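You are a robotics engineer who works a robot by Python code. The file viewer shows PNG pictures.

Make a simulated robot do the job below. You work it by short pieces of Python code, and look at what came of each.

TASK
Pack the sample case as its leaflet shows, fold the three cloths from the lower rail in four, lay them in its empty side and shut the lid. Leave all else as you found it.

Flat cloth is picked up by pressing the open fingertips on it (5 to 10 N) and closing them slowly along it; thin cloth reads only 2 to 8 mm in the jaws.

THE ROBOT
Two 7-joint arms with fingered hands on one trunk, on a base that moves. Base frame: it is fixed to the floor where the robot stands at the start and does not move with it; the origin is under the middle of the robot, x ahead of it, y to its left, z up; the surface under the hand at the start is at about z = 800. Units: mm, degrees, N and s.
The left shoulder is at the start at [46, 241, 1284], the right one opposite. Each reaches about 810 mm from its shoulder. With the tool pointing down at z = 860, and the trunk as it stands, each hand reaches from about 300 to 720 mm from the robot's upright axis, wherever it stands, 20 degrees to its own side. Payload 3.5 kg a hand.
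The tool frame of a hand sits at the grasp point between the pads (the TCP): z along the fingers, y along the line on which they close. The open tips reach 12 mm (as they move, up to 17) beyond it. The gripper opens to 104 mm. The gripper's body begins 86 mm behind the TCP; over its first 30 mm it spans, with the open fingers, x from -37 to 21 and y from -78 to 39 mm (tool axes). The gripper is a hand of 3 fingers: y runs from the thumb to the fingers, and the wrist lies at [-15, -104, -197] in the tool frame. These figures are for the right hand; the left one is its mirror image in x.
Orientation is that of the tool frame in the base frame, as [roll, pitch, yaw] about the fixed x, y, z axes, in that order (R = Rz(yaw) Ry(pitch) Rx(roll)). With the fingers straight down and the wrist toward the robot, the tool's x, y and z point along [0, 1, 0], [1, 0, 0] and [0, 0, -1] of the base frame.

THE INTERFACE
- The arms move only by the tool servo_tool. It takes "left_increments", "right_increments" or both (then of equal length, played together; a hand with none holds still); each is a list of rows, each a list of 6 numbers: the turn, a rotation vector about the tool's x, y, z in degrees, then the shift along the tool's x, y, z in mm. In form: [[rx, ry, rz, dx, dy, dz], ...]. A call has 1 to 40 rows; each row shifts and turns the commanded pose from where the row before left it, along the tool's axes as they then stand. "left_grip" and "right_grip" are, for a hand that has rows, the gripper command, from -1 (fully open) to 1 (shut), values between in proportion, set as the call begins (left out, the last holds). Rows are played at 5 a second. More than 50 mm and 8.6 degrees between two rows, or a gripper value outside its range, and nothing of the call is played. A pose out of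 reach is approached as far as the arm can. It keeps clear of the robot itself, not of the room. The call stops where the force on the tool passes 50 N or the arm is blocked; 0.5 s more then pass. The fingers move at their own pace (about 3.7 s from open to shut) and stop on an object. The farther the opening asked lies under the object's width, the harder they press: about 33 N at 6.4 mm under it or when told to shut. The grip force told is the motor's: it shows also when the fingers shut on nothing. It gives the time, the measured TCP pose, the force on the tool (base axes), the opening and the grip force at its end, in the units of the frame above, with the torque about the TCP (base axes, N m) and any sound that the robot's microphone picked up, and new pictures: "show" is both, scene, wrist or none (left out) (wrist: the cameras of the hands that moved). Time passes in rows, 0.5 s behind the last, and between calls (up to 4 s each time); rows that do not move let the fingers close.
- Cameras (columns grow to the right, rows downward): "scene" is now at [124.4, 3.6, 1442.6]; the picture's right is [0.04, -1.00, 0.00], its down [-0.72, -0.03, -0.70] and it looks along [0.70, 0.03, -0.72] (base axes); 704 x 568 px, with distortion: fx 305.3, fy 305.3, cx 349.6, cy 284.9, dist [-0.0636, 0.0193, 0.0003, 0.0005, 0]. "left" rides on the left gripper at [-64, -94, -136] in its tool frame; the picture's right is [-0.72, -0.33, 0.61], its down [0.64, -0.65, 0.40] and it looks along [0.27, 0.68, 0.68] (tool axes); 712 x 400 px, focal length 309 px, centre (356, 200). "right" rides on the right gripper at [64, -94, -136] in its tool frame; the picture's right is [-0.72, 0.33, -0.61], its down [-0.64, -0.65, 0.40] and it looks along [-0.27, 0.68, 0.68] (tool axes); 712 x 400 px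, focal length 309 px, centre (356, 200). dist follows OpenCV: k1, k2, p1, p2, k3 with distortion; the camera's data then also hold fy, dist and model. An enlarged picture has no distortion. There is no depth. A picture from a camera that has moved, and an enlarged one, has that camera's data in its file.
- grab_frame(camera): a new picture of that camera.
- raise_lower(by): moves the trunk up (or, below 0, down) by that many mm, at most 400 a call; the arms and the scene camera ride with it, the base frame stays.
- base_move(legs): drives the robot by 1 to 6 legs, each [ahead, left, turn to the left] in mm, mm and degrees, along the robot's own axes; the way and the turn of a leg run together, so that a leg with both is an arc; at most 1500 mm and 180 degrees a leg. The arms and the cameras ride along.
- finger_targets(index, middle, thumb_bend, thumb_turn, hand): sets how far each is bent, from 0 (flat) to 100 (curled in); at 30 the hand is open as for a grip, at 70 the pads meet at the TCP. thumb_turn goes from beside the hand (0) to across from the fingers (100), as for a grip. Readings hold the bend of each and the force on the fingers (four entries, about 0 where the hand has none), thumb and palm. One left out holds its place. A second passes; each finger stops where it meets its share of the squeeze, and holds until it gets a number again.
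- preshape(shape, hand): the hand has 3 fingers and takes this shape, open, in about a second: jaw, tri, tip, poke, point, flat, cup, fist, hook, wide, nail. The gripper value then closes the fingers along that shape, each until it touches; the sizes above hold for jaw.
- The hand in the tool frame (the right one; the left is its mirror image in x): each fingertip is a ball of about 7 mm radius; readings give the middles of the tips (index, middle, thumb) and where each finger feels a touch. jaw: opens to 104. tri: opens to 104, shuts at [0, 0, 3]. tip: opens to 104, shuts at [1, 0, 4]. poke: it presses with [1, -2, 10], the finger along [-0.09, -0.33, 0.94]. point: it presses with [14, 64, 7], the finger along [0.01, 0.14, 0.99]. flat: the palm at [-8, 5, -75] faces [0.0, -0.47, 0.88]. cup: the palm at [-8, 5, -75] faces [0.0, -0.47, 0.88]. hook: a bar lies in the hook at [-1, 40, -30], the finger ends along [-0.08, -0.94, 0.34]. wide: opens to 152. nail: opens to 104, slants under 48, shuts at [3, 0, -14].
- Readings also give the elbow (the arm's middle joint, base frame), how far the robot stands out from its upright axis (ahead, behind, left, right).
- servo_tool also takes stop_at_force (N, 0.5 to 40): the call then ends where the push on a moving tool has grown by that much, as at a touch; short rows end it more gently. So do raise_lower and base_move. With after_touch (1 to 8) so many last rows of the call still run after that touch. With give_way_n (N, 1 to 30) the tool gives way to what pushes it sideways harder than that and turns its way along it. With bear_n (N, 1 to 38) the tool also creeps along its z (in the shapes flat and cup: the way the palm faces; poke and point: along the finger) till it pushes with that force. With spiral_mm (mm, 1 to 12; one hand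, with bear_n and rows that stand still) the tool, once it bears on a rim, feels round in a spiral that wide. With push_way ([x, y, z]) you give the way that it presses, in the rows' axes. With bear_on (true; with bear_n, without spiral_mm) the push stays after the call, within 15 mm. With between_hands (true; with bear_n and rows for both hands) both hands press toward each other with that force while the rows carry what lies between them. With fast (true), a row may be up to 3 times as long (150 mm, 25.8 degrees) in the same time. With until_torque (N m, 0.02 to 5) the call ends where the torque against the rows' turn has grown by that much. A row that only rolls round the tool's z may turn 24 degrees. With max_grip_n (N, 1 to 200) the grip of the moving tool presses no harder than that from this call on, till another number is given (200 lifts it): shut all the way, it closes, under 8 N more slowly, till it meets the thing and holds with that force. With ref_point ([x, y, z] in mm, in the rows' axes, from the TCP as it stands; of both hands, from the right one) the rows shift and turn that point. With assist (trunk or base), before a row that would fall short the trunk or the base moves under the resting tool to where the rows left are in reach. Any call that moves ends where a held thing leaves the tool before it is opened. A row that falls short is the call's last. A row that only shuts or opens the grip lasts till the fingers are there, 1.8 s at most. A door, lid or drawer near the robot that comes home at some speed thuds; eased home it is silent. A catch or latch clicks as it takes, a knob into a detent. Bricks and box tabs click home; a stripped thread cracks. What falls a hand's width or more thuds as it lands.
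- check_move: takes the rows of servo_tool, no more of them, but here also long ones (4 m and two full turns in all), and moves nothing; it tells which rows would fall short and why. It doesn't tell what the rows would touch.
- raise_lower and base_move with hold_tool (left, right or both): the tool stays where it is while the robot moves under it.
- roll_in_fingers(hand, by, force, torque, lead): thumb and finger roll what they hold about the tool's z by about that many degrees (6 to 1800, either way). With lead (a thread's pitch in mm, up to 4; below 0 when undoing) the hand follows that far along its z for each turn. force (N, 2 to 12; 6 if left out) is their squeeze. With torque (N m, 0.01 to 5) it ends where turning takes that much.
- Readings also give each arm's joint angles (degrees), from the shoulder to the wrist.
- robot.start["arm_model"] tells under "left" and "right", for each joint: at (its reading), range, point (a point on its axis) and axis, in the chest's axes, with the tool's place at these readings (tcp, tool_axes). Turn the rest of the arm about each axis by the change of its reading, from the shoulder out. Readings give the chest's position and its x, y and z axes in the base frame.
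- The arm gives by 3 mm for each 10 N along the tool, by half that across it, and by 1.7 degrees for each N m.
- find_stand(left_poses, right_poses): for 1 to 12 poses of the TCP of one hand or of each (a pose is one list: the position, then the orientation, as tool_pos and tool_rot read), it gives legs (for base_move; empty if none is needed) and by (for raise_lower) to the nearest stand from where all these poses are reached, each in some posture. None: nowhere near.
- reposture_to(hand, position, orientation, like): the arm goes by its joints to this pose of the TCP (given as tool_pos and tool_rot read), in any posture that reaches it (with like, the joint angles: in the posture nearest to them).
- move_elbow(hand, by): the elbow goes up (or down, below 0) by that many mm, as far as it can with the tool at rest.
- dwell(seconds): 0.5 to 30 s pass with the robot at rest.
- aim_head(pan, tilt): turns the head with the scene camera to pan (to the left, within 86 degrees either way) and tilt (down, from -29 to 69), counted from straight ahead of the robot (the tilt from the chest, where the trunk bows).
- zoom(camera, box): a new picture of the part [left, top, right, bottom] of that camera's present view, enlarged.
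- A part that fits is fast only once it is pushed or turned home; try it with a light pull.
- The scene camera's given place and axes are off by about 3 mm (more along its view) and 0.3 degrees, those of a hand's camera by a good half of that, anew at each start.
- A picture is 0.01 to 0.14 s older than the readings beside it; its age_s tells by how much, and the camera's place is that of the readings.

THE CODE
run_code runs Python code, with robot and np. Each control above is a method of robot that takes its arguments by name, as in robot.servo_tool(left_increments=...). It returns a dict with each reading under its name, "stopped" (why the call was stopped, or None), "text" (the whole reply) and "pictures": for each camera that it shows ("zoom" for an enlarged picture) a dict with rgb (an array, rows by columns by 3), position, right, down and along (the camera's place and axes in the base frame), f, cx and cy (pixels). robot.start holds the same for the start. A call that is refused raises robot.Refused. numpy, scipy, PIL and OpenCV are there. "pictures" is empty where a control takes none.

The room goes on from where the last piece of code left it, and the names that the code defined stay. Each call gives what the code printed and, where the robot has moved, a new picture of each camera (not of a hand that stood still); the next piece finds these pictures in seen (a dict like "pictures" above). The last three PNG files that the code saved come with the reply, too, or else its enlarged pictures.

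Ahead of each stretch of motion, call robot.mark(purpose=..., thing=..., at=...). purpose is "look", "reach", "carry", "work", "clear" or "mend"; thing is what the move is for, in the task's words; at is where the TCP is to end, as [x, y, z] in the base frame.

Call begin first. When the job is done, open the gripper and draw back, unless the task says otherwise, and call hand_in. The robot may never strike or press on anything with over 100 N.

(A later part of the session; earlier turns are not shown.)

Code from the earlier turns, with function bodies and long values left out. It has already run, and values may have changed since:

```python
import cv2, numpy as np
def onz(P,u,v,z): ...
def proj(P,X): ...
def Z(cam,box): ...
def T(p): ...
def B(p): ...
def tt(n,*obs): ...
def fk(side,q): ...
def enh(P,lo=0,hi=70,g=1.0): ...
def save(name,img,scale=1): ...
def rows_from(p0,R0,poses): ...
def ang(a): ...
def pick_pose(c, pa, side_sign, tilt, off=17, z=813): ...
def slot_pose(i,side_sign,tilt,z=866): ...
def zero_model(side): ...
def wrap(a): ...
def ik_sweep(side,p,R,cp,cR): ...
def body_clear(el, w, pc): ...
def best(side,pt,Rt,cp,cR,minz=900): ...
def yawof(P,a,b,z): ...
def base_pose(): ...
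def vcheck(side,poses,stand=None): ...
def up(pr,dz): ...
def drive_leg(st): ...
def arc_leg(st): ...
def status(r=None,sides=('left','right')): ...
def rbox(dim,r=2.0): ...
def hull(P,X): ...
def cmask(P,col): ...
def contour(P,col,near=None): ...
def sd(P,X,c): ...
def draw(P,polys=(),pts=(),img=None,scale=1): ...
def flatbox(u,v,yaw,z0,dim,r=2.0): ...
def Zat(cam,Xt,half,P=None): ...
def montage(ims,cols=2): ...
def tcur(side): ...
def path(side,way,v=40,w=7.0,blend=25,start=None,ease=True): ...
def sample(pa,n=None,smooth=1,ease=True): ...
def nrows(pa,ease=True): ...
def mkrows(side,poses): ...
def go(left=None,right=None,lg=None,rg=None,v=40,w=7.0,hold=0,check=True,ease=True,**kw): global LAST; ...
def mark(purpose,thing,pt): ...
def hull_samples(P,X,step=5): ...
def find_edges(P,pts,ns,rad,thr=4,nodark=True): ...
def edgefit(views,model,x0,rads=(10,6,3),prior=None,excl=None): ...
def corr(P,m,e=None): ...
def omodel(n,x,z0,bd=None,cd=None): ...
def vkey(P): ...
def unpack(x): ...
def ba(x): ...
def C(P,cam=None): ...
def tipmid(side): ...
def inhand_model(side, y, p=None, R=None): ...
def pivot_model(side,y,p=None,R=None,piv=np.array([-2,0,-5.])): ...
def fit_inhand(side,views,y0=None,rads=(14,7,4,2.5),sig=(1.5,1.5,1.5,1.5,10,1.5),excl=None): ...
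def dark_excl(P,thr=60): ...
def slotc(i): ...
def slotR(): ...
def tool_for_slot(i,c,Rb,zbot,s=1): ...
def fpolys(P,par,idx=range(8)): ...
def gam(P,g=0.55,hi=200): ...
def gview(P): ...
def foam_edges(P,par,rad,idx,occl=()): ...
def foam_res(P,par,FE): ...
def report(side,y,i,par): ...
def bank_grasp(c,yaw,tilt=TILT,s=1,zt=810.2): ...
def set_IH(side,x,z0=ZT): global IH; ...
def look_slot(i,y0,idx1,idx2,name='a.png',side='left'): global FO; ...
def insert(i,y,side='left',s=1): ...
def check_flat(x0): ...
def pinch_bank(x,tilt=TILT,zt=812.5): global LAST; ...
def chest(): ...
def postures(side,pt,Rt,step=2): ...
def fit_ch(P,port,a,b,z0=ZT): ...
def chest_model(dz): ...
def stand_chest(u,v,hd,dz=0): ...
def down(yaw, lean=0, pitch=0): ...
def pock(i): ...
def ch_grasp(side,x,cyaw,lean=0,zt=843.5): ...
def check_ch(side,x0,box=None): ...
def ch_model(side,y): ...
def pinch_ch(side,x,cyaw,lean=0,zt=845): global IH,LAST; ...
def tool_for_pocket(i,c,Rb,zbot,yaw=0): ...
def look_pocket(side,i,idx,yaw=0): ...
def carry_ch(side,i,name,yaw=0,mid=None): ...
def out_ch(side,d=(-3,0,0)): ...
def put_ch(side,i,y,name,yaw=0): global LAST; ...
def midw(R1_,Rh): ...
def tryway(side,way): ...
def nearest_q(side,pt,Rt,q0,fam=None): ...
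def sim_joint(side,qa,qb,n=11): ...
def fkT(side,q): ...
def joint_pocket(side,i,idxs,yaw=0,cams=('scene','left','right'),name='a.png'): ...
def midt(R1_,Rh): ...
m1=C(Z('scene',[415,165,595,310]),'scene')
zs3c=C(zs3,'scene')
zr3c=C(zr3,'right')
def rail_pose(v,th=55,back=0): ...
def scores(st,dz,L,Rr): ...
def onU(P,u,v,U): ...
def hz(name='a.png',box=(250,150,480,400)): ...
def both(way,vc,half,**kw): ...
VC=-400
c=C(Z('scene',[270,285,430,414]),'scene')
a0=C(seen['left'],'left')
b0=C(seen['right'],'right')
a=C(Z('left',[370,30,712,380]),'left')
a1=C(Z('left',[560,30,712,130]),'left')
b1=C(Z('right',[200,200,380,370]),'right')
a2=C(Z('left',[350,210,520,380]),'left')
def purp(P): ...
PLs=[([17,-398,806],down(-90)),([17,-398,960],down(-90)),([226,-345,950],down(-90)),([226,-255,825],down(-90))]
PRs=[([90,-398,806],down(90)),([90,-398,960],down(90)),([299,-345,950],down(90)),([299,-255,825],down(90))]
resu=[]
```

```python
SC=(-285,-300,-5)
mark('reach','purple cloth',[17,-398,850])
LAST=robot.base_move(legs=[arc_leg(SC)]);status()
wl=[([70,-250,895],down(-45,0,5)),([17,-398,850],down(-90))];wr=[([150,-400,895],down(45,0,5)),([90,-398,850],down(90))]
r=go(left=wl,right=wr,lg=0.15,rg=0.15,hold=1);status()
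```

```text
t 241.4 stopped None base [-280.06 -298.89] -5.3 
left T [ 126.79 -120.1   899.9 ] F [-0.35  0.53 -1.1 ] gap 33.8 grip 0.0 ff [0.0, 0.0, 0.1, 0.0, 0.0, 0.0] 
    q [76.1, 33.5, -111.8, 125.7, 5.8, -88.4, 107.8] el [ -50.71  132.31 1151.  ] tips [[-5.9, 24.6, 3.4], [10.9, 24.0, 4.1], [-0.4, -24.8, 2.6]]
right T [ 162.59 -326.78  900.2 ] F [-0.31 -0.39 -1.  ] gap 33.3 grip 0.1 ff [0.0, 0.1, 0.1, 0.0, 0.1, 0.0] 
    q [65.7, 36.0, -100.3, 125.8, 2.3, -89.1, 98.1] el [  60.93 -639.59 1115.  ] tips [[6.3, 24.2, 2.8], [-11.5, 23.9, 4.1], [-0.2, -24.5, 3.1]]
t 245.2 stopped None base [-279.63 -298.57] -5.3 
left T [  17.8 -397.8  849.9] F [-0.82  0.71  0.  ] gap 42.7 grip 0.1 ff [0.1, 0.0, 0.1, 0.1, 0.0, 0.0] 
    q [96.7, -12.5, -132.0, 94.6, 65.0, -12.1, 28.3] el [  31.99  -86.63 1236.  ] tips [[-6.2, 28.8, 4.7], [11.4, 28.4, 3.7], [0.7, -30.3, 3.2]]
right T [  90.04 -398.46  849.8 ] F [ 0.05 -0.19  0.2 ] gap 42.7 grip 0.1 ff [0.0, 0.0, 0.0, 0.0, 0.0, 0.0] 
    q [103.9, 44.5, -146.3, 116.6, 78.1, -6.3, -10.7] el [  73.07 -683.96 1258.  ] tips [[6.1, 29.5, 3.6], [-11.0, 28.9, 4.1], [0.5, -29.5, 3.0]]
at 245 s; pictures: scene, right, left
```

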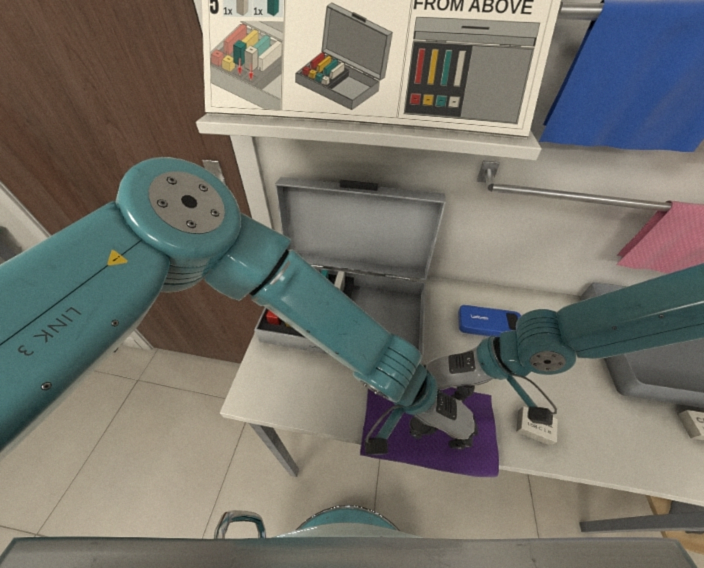

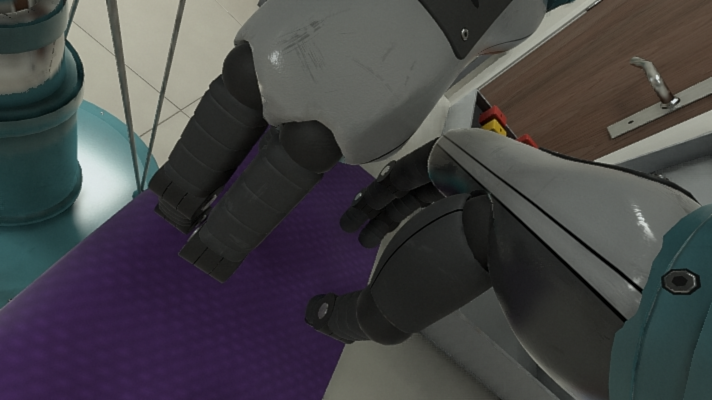

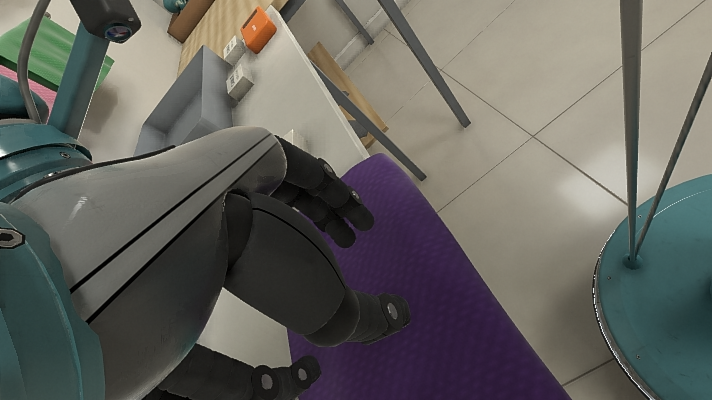

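```python
ZR=[[0.]*6]
def press_pinch(pl,pr,n=7,rows=14):
    global LAST
    go(left=[(pl[0],pl[1],10)],right=[(pr[0],pr[1],10)],stop_at_force=4);status()
    LAST=robot.servo_tool(left_increments=ZR*4,right_increments=ZR*4,bear_n=n);status()
    LAST=robot.servo_tool(left_increments=ZR*rows,right_increments=ZR*rows,bear_n=n,left_grip=1,right_grip=1,max_grip_n=7.5);status()
mark('work','purple cloth',[18,-399,815])
press_pinch(([18,-399,819],down(-90,0,0.8)),([90,-396,819],down(90,0,0.8)))
_=hz(box=(270,170,560,390))
```

```text
t 246.9 stopped None base [-279.63 -298.57] -5.3 
left T [  17.86 -399.55  819.2 ] F [-0.54  0.47  0.  ] gap 42.7 grip 0.0 ff [0.1, 0.0, 0.0, 0.0, 0.0, 0.1] 
    q [87.2, -9.8, -129.6, 89.7, 66.7, -14.9, 17.2] el [  26.63  -74.62 1190.  ] tips [[-6.2, 28.8, 4.7], [11.4, 28.4, 3.7], [0.7, -30.3, 3.2]]
right T [  89.95 -395.48  819.3 ] F [-0.02 -0.32  0.3 ] gap 42.7 grip 0.1 ff [0.1, 0.0, 0.1, 0.1, 0.0, 0.0] 
    q [94.2, 45.5, -139.9, 111.3, 82.9, -6.9, -20.3] el [  69.74 -686.95 1223.  ] tips [[6.1, 29.5, 3.6], [-11.0, 28.9, 4.1], [0.5, -29.5, 3.0]]
t 247.9 stopped None base [-279.63 -298.57] -5.3 
left T [  18.02 -400.13  813.  ] F [-0.33  0.84  7.8 ] gap 43.4 grip 0.1 ff [0.0, 0.0, 0.0, 0.1, 0.0, 0.0] 
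    q [86.3, -10.2, -130.3, 88.4, 66.8, -14.3, 16.7] el [  26.2   -76.81 1186.  ] tips [[-6.2, 28.8, 4.7], [11.4, 28.4, 3.7], [1.2, -29.9, 2.8]]
right T [  90.18 -395.21  813.8 ] F [-0.59 -0.89  7.7 ] gap 43.4 grip 0.1 ff [0.0, 0.0, 0.1, 0.0, 0.1, 0.0] 
    q [93.1, 45.0, -139.7, 110.2, 82.5, -6.5, -20.1] el [  71.14 -684.49 1219.  ] tips [[6.1, 29.5, 3.6], [-11.0, 28.9, 4.1], [0.5, -29.5, 3.0]]
t 253.1 stopped None base [-279.63 -298.57] -5.3 
left T [  18.33 -400.87  814.5 ] F [ 0.9  -0.27  6.5 ] gap 0.0 grip 6.9 ff [0.1, 0.1, 0.0, 0.1, 0.0, 0.1] 
    q [86.4, -10.1, -130.1, 88.6, 66.8, -14.3, 16.6] el [  25.93  -75.85 1186.  ] tips [[-6.1, 3.2, 4.1], [10.9, 5.1, 4.6], [1.6, -13.0, 3.5]]
right T [  90.66 -395.08  814.5 ] F [-1.26  0.07  7.3 ] gap 0.0 grip 7.7 ff [0.0, 0.0, 0.0, 0.1, 0.0, 0.1] 
    q [93.4, 44.9, -139.9, 110.3, 83.3, -6.3, -20.6] el [  70.88 -683.52 1220.  ] tips [[6.7, 3.7, 5.4], [-11.3, 3.7, 3.0], [2.5, -12.1, 3.9]]
at 253 s; pictures: scene, right, left, a.png
```

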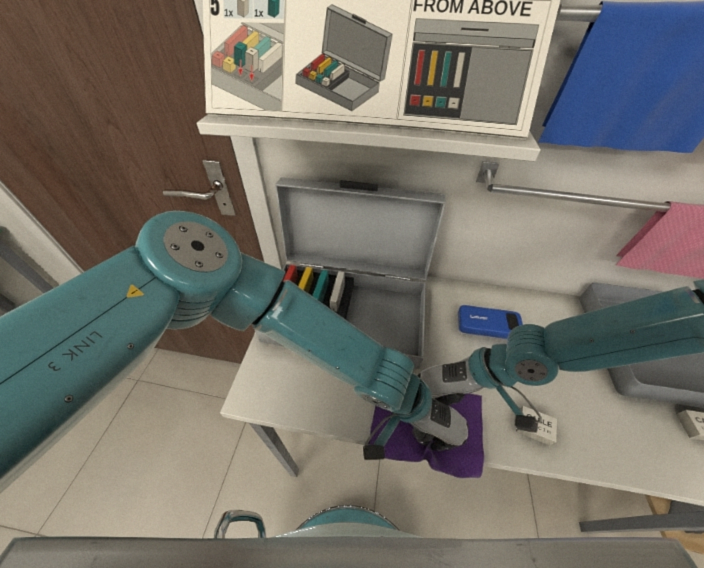

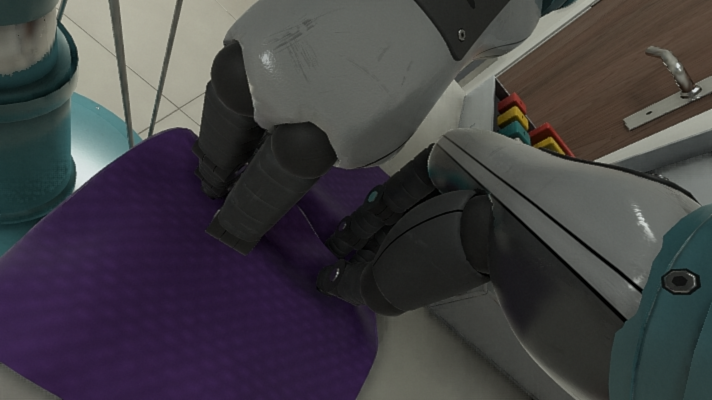

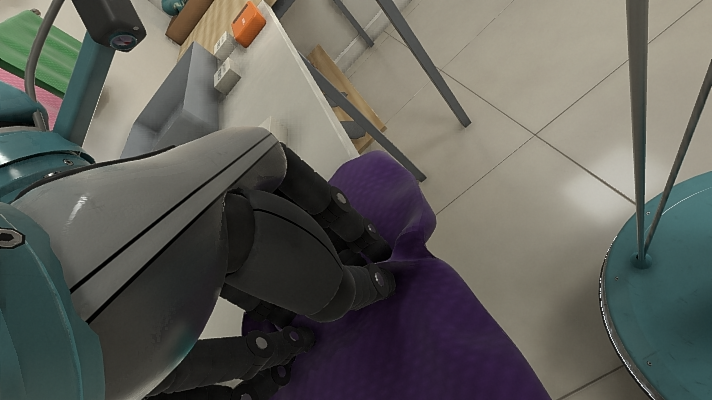

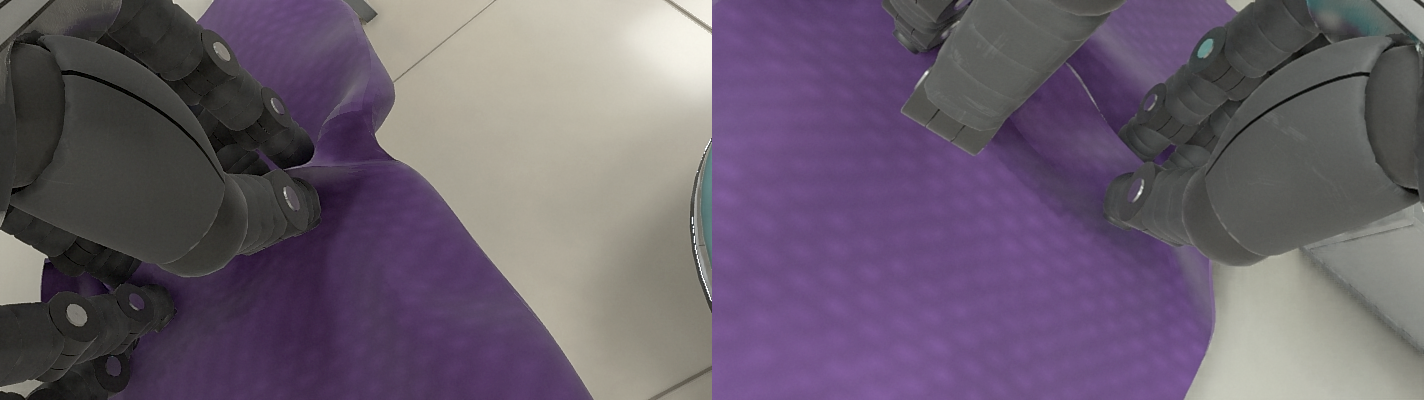

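```python
def pair(u1,u2,way,**kw):
    L=[([u1+w[0],w[1]-1.5,w[2]],down(-90))+tuple(w[3:]) for w in way];Rr=[([u2+w[0],w[1]+1.5,w[2]],down(90))+tuple(w[3:]) for w in way]
    return go(left=L,right=Rr,**kw)
mark('work','purple cloth',[50,-399,950])
pair(18,90,[(0,-398,825,5),(25,-398,890,14)],max_grip_n=20);status()
```

```text
t 255.3 stopped None base [-279.63 -298.57] -5.3 
left T [  42.38 -397.82  886.3 ] F [-0.34  0.11 -0.6 ] gap 0.0 grip 20.2 ff [0.0, 0.1, 0.1, 0.1, 0.0, 0.0] 
    q [86.3, -1.8, -112.7, 93.9, 79.0, -31.5, -0.5] el [  27.48  -36.03 1190.  ] tips [[-6.1, 3.2, 4.1], [14.2, 3.3, 4.8], [0.4, -11.2, 3.4]]
right T [ 113.82 -396.73  888.3 ] F [-0.8  -0.11  0.1 ] gap 0.0 grip 20.0 ff [0.0, 0.0, 0.0, 0.1, 0.0, 0.0] 
    q [93.4, 56.1, -121.7, 116.3, 93.1, -26.2, -30.5] el [  41.   -725.91 1227.  ] tips [[5.9, 2.2, 3.7], [-11.3, 3.7, 3.0], [0.8, -11.9, 4.0]]
at 255 s; pictures: scene, right, left
```

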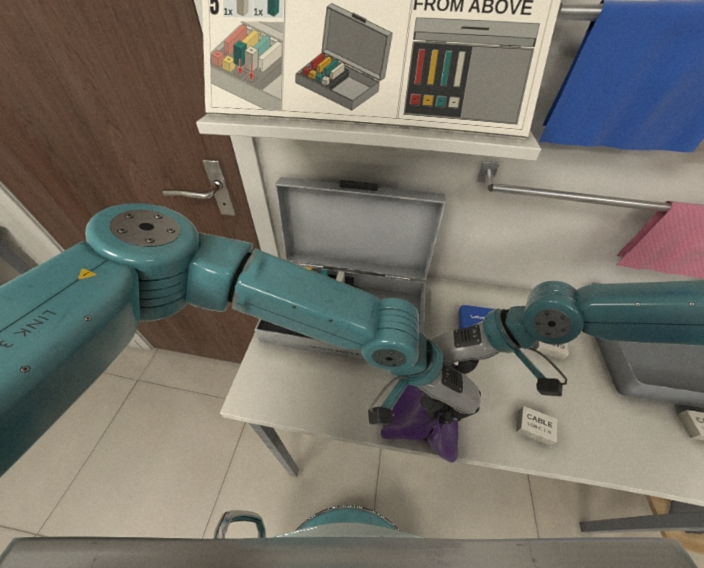

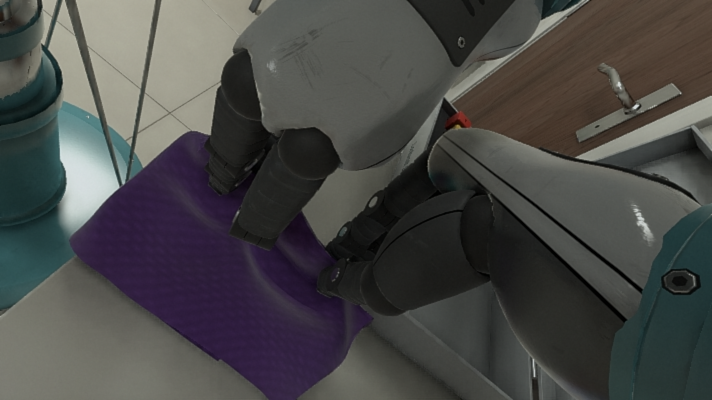

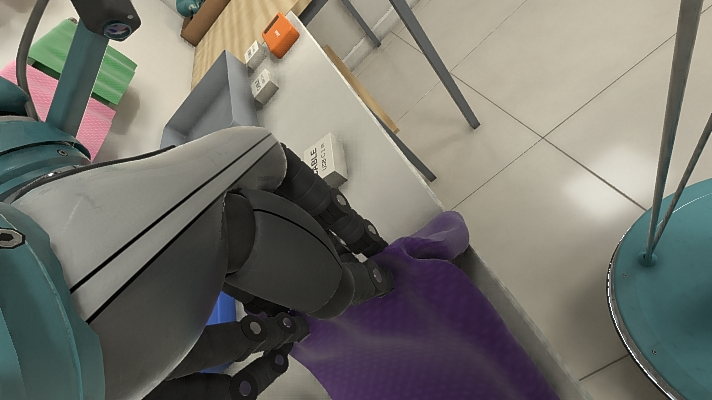

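```python
c=C(Z('scene',[360,370,490,475]),'scene');a=C(Z('left',[280,180,672,400]),'left');b=C(Z('right',[40,120,420,400]),'right')
save('a.png',montage([gam(c,0.5),gam(a,0.5),gam(b,0.5)]))
for p in [(70,247),(220,360),(268,398)]: print(T(onz(C(seen['right'],'right'),*p,805)))
```

```text
[   0.34 -443.18  805.  ]
[ 104.06 -452.29  805.  ]
[ 143.65 -456.56  805.  ]
at 255 s; pictures: a.png
```

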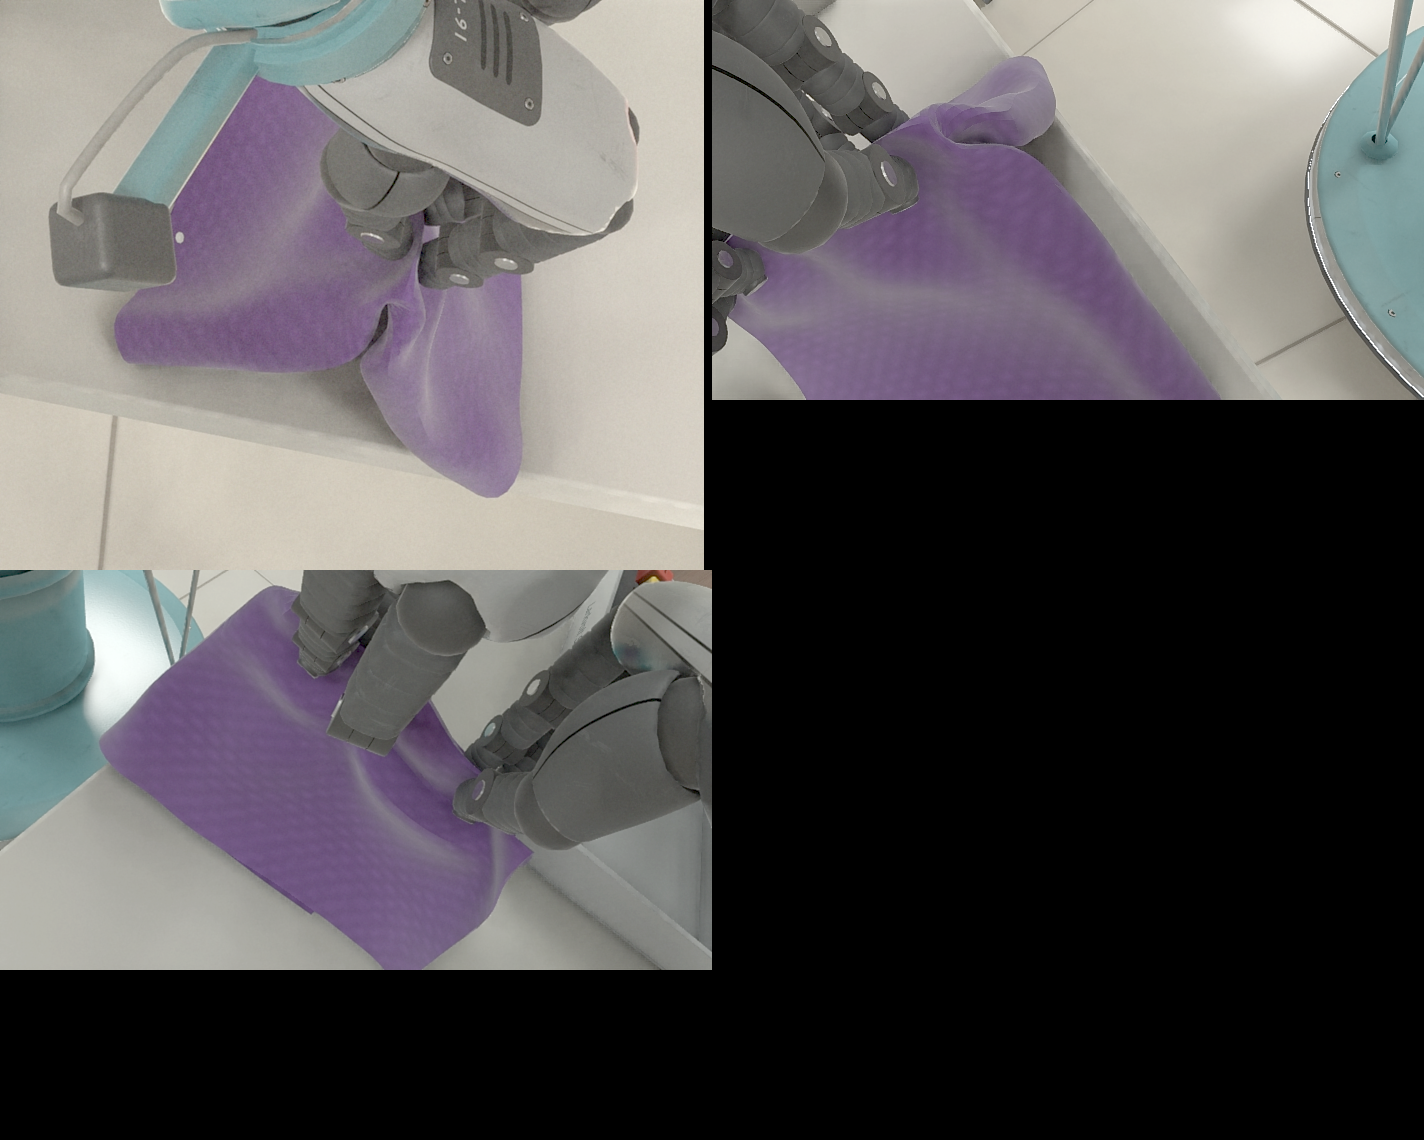

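```python
pair(18,90,[(50,-392,965,14)],hold=2);status()
def views(sbox,name='a.png'):
    a=C(robot.grab_frame(camera='left')['pictures']['left'],'left');b=C(robot.grab_frame(camera='right')['pictures']['right'],'right');c=C(Z('scene',sbox),'scene')
    save(name,montage([gam(a,0.55),gam(b,0.55),gam(c,0.55)]));return a,b,c
a,b,c=views([340,320,510,457])
```

```text
t 257.2 stopped None base [-279.63 -298.57] -5.3 
left T [  68.71 -394.03  964.7 ] F [ 0.55  0.25 -1.2 ] gap 0.0 grip 20.5 ff [0.0, 0.0, 0.0, 0.0, 0.0, 0.0] 
    q [93.8, 0.6, -105.0, 95.1, 91.7, -38.4, -7.6] el [  31.5   -24.56 1234.  ] tips [[-6.1, 3.2, 4.1], [14.2, 3.3, 4.8], [0.4, -11.2, 3.4]]
right T [ 140.5  -391.19  964.9 ] F [-1.17  0.1   0.2 ] gap 0.0 grip 20.0 ff [0.1, 0.0, 0.0, 0.1, 0.0, 0.0] 
    q [100.5, 57.8, -114.1, 116.7, 103.8, -37.5, -33.2] el [  36.53 -732.32 1255.  ] tips [[5.9, 2.2, 3.7], [-11.3, 3.7, 3.0], [0.8, -11.9, 4.0]]
at 257 s; pictures: scene, right, left, a.png
```

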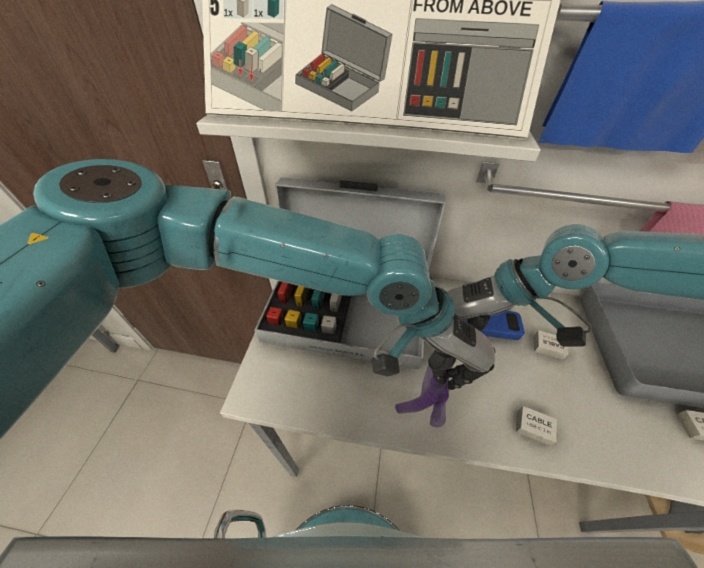

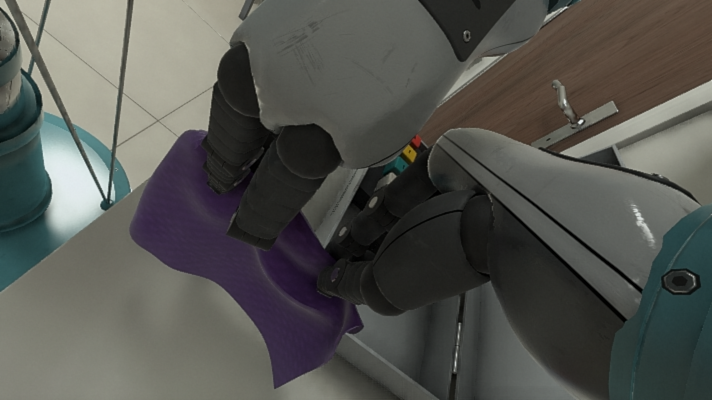

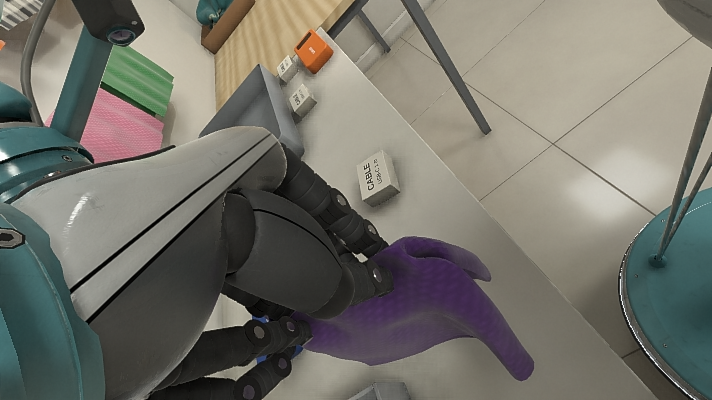

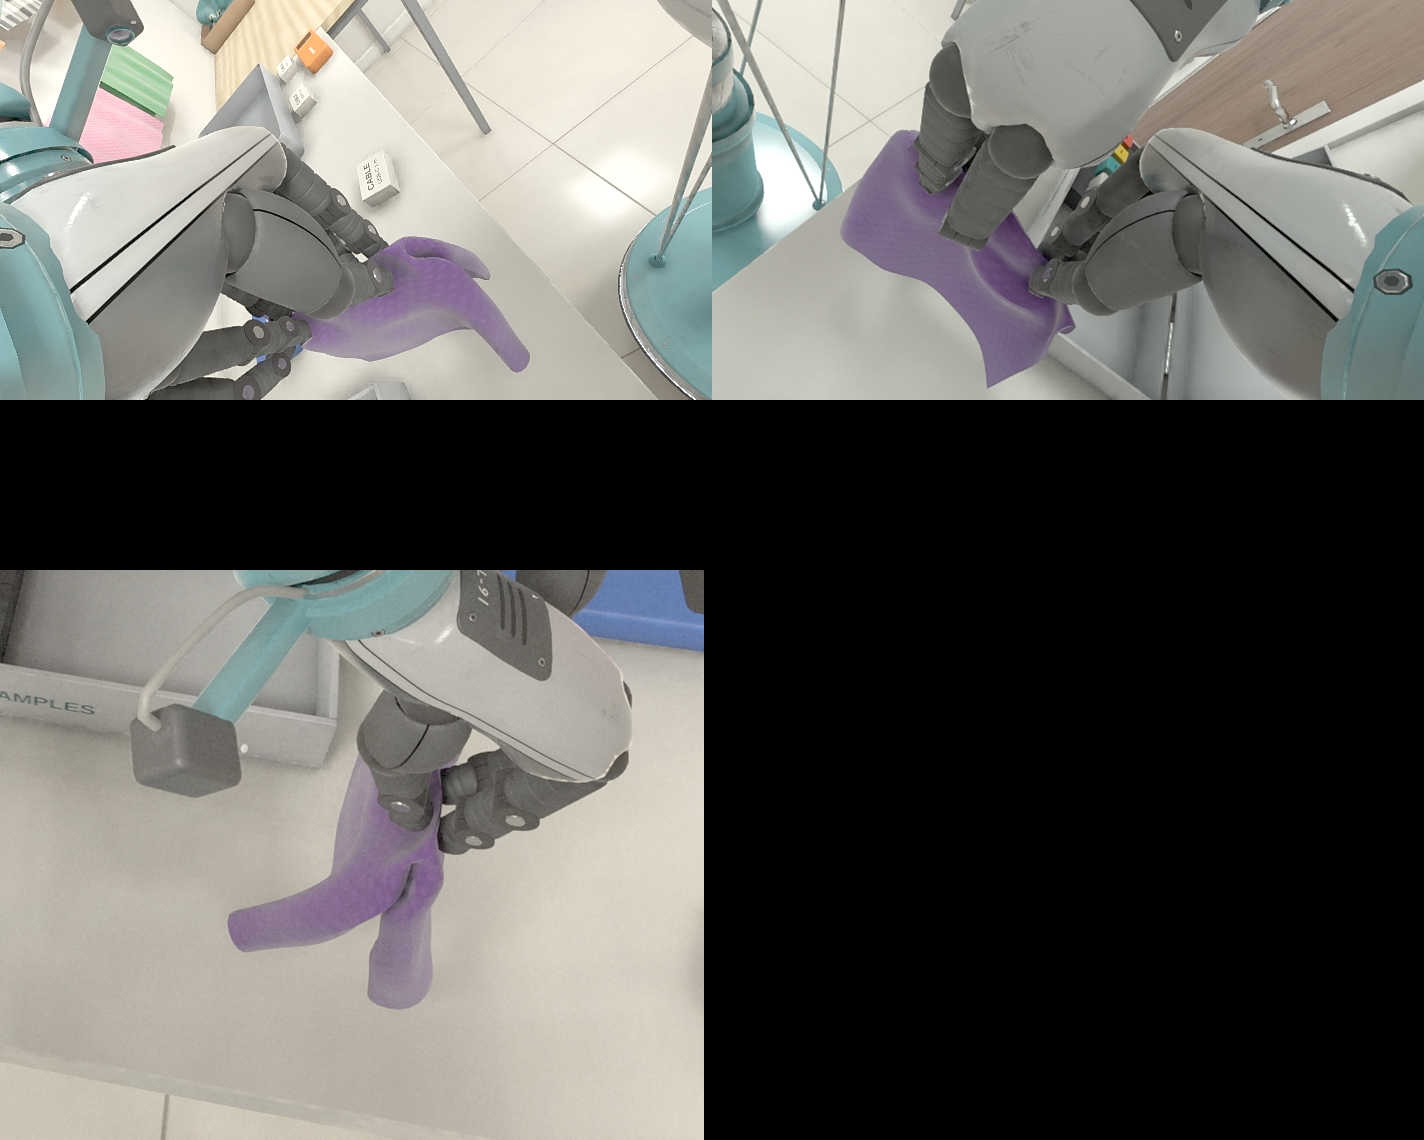

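```python
tt('left tube end',(a,521,365),(c,234,362));tt('right tube end',(a,484,276),(c,400,428),(b,135,238))
tt('ridge near end',(a,412,242),(c,420,300),(b,193,136))
for z in (830,845,860): print(z,'far right corner',T(onz(b,275,387,z)),'hem mid',T(onz(b,215,281,z)),'left hem',T(onz(a,372,360,z)),T(onz(a,460,329,z)))
print(T(onz(b,360,328,950)))
# compartment
sc0=C(robot.grab_frame(camera='scene')['pictures']['scene'],'scene')
print(T(onz(c,336,153,848)),T(onz(c,320,198,800.8)))
```

```text
left tube end [  49.71 -333.39  859.36] [0.2, 0.2]
right tube end [  39.3  -403.69  841.58] [4.3, 4.9, 1.5]
ridge near end [  42.37 -388.92  964.92] [1.3, 2.3, 1.2]
830 far right corner [ 193.79 -433.94  830.  ] hem mid [ 104.79 -392.11  830.  ] left hem [ 171.65 -398.73  830.  ] [  80.85 -379.4   830.  ]
845 far right corner [ 187.34 -436.86  845.  ] hem mid [ 103.29 -397.36  845.  ] left hem [ 162.38 -393.36  845.  ] [  76.6 -375.1  845. ]
860 far right corner [ 180.9  -439.79  860.  ] hem mid [ 101.79 -402.6   860.  ] left hem [ 153.12 -387.98  860.  ] [  72.35 -370.79  860.  ]
[ 174.9  -410.56  950.  ]
[ 166.67 -377.92  848.  ] [ 165.42 -378.19  800.8 ]
at 259 s; pictures: none, as the robot has not moved
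```

```python
mark('carry','purple cloth',[230,-317,828])
r=pair(18,90,[(150,-320,988,25),(212,-224,985,25),(212,-219,940,12)],hold=2);status()
a,b,c=views([280,230,470,383])
```

```text
STOP stopped in row 11 (right hand): the arm was blocked (forearm on something outside); the commanded pose is now the measured one
t 261.0 stopped stopped in row 11 (right hand): the arm was blocked (forearm on something outside); the commanded pose is now the measured one base [-279.63 -298.57] -5.3 
left T [ 207.17 -263.88  985.8 ] F [ 0.34 -0.11 -1.1 ] gap 0.0 grip 19.9 ff [0.0, 0.0, 0.0, 0.0, 0.1, 0.0] 
    q [88.1, 11.8, -91.5, 70.5, 111.8, -58.3, -49.9] el [  19.18   32.2  1211.  ] tips [[-6.1, 3.2, 4.1], [14.2, 3.3, 4.8], [0.4, -11.2, 3.4]]
right T [ 276.96 -263.56  981.4 ] F [-0.89  0.59  0.3 ] gap 0.0 grip 20.4 ff [0.0, 0.1, 0.0, 0.0, 0.0, 0.0] 
    q [94.5, 24.0, -102.9, 69.3, 121.2, -49.3, -47.5] el [ 114.03 -572.19 1239.  ] tips [[5.9, 2.2, 3.7], [-12.4, 4.1, 4.7], [0.8, -11.9, 4.0]]
at 261 s; pictures: scene, right, left, a.png
```

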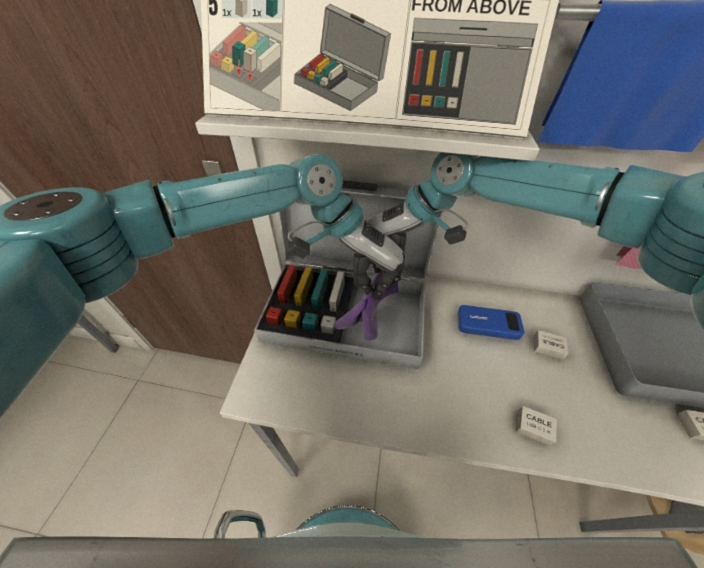

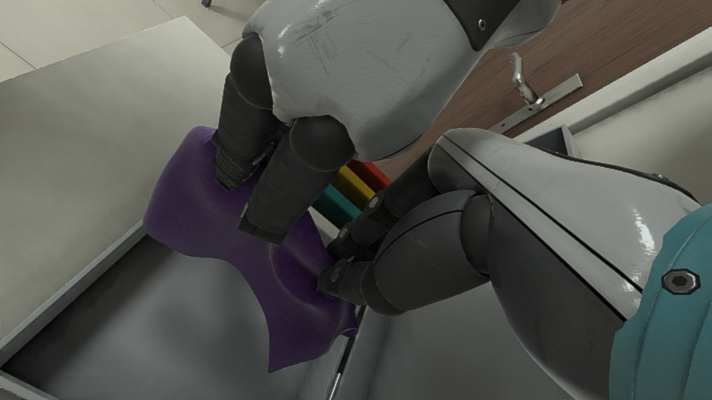

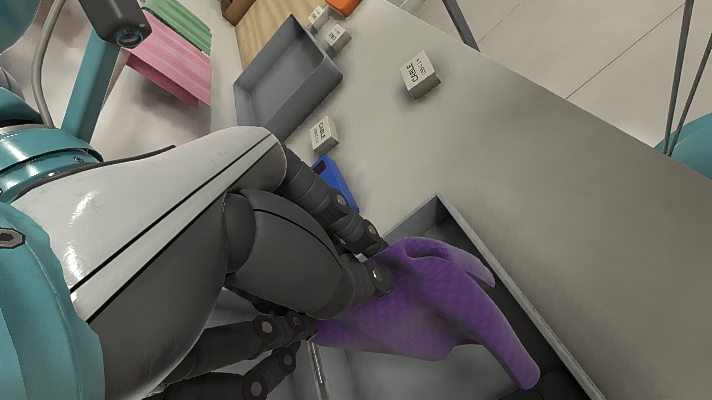

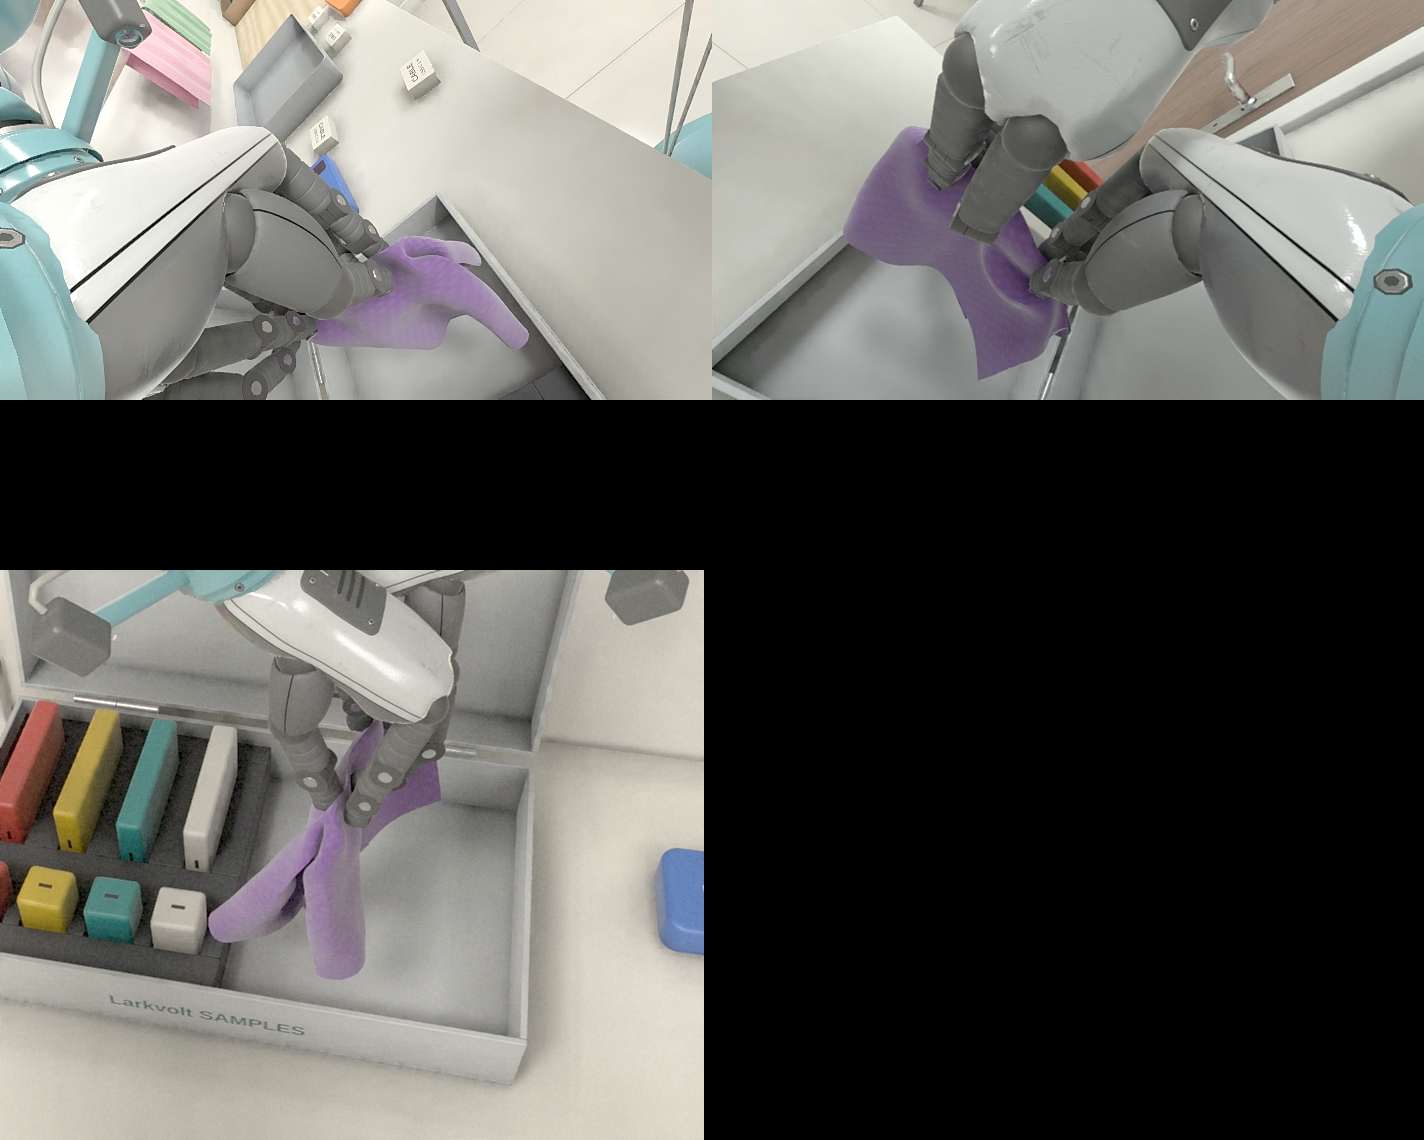

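```python
mark('mend','purple cloth',[277,-263,981])
LAST=robot.move_elbow(hand='right',by=-70);status()
def fore_top(side):
    cp,cR=chest();p,R,pts=fk(side,LAST[side+'_joint angles']);W=T(pts@cR.T+cp);return W[3],W[5]
print(fore_top('right'),fore_top('left'))
sl=C(Z('scene',[190,0,570,170]),'scene')
tt('shelf',(m1,163,61),(zr3c,413,181),(zs3c,188,211));print(proj(sl,B([240.35,-443.3,1233.66])))
```

```text
t 262.3 stopped None base [-279.63 -298.57] -5.3 
left T [ 206.81 -262.95  985.7 ] F [-0.17 -0.15 -1.  ] gap 0.0 grip 19.6 ff [0.1, 0.1, 0.0, 0.0, 0.0, 0.0] 
    q [88.0, 11.8, -91.5, 70.5, 111.8, -58.2, -50.0] el [  19.18   32.2  1211.  ] tips [[-6.1, 3.2, 4.1], [14.2, 3.3, 4.8], [0.4, -11.2, 3.4]]
right T [ 276.22 -262.    982.1 ] F [-0.3   0.33 -0.1 ] gap 0.0 grip 20.5 ff [0.0, 0.0, 0.1, 0.0, 0.0, 0.0] 
    q [77.8, 23.4, -72.7, 69.3, 95.2, -64.9, -41.5] el [ 103.33 -570.97 1172.  ] tips [[5.9, 2.2, 3.7], [-12.4, 4.1, 4.7], [0.8, -11.9, 4.0]]
(array([ 103.17, -571.4 , 1171.77]), array([ 292.88, -365.7 , 1179.37])) (array([  18.57,   32.22, 1211.22]), array([ 221.7 , -158.21, 1182.93]))
shelf [ 240.35 -443.3  1233.66] [2.3, 1.3, 1.1]
[[627.17 309.59]]
at 262 s; pictures: scene, 478_zoom.png
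```

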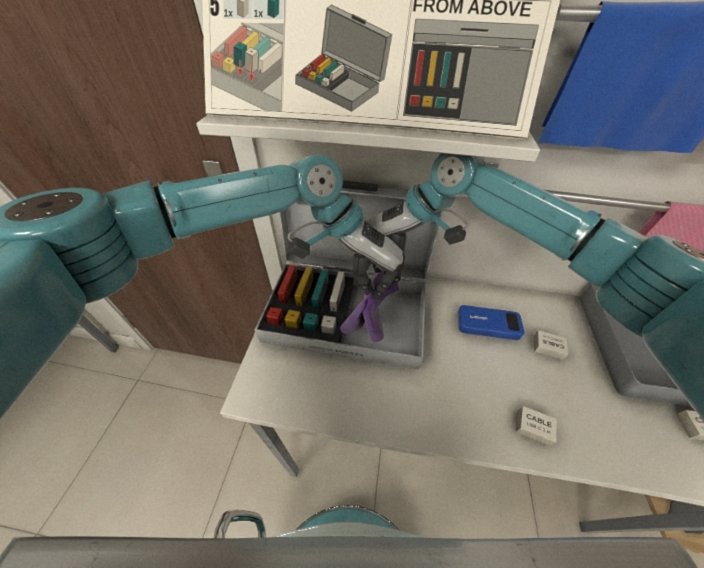

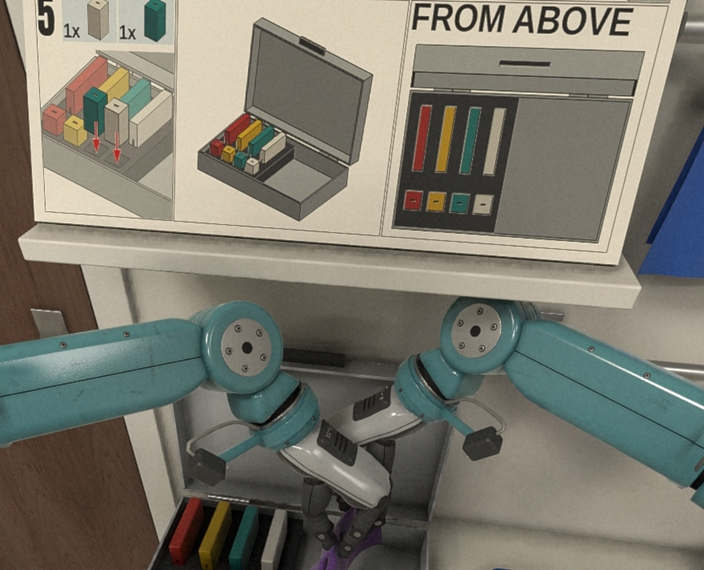

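```python
mark('carry','purple cloth',[228,-317,828])
r=pair(0,71,[(216,-252,976,6),(228,-228,958,9),(228,-222,942,8)],hold=2);status();print(fore_top('right'))
a,b,c=views([290,250,450,379])
```

```text
t 265.7 stopped None base [-279.63 -298.57] -5.3 
left T [ 227.85 -224.64  942.6 ] F [ 0.85 -0.08 -1.1 ] gap 0.0 grip 20.3 ff [0.0, 0.0, 0.0, 0.0, 0.0, 0.0] 
    q [82.5, 12.2, -89.6, 61.3, 112.2, -60.4, -61.0] el [  13.57   33.78 1184.  ] tips [[-6.1, 3.2, 4.1], [14.2, 3.3, 4.8], [0.4, -11.2, 3.4]]
right T [ 299.25 -221.49  942.2 ] F [-1.1   0.22  0.2 ] gap 0.0 grip 19.9 ff [0.1, 0.0, 0.1, 0.1, 0.0, 0.0] 
    q [76.3, 11.3, -72.4, 50.1, 94.7, -62.6, -50.9] el [ 102.66 -507.91 1160.  ] tips [[5.9, 2.2, 3.7], [-12.4, 4.1, 4.7], [0.8, -11.9, 4.0]]
(array([ 102.83, -508.03, 1160.2 ]), array([ 314.  , -325.39, 1139.75]))
at 266 s; pictures: scene, right, left, a.png
```

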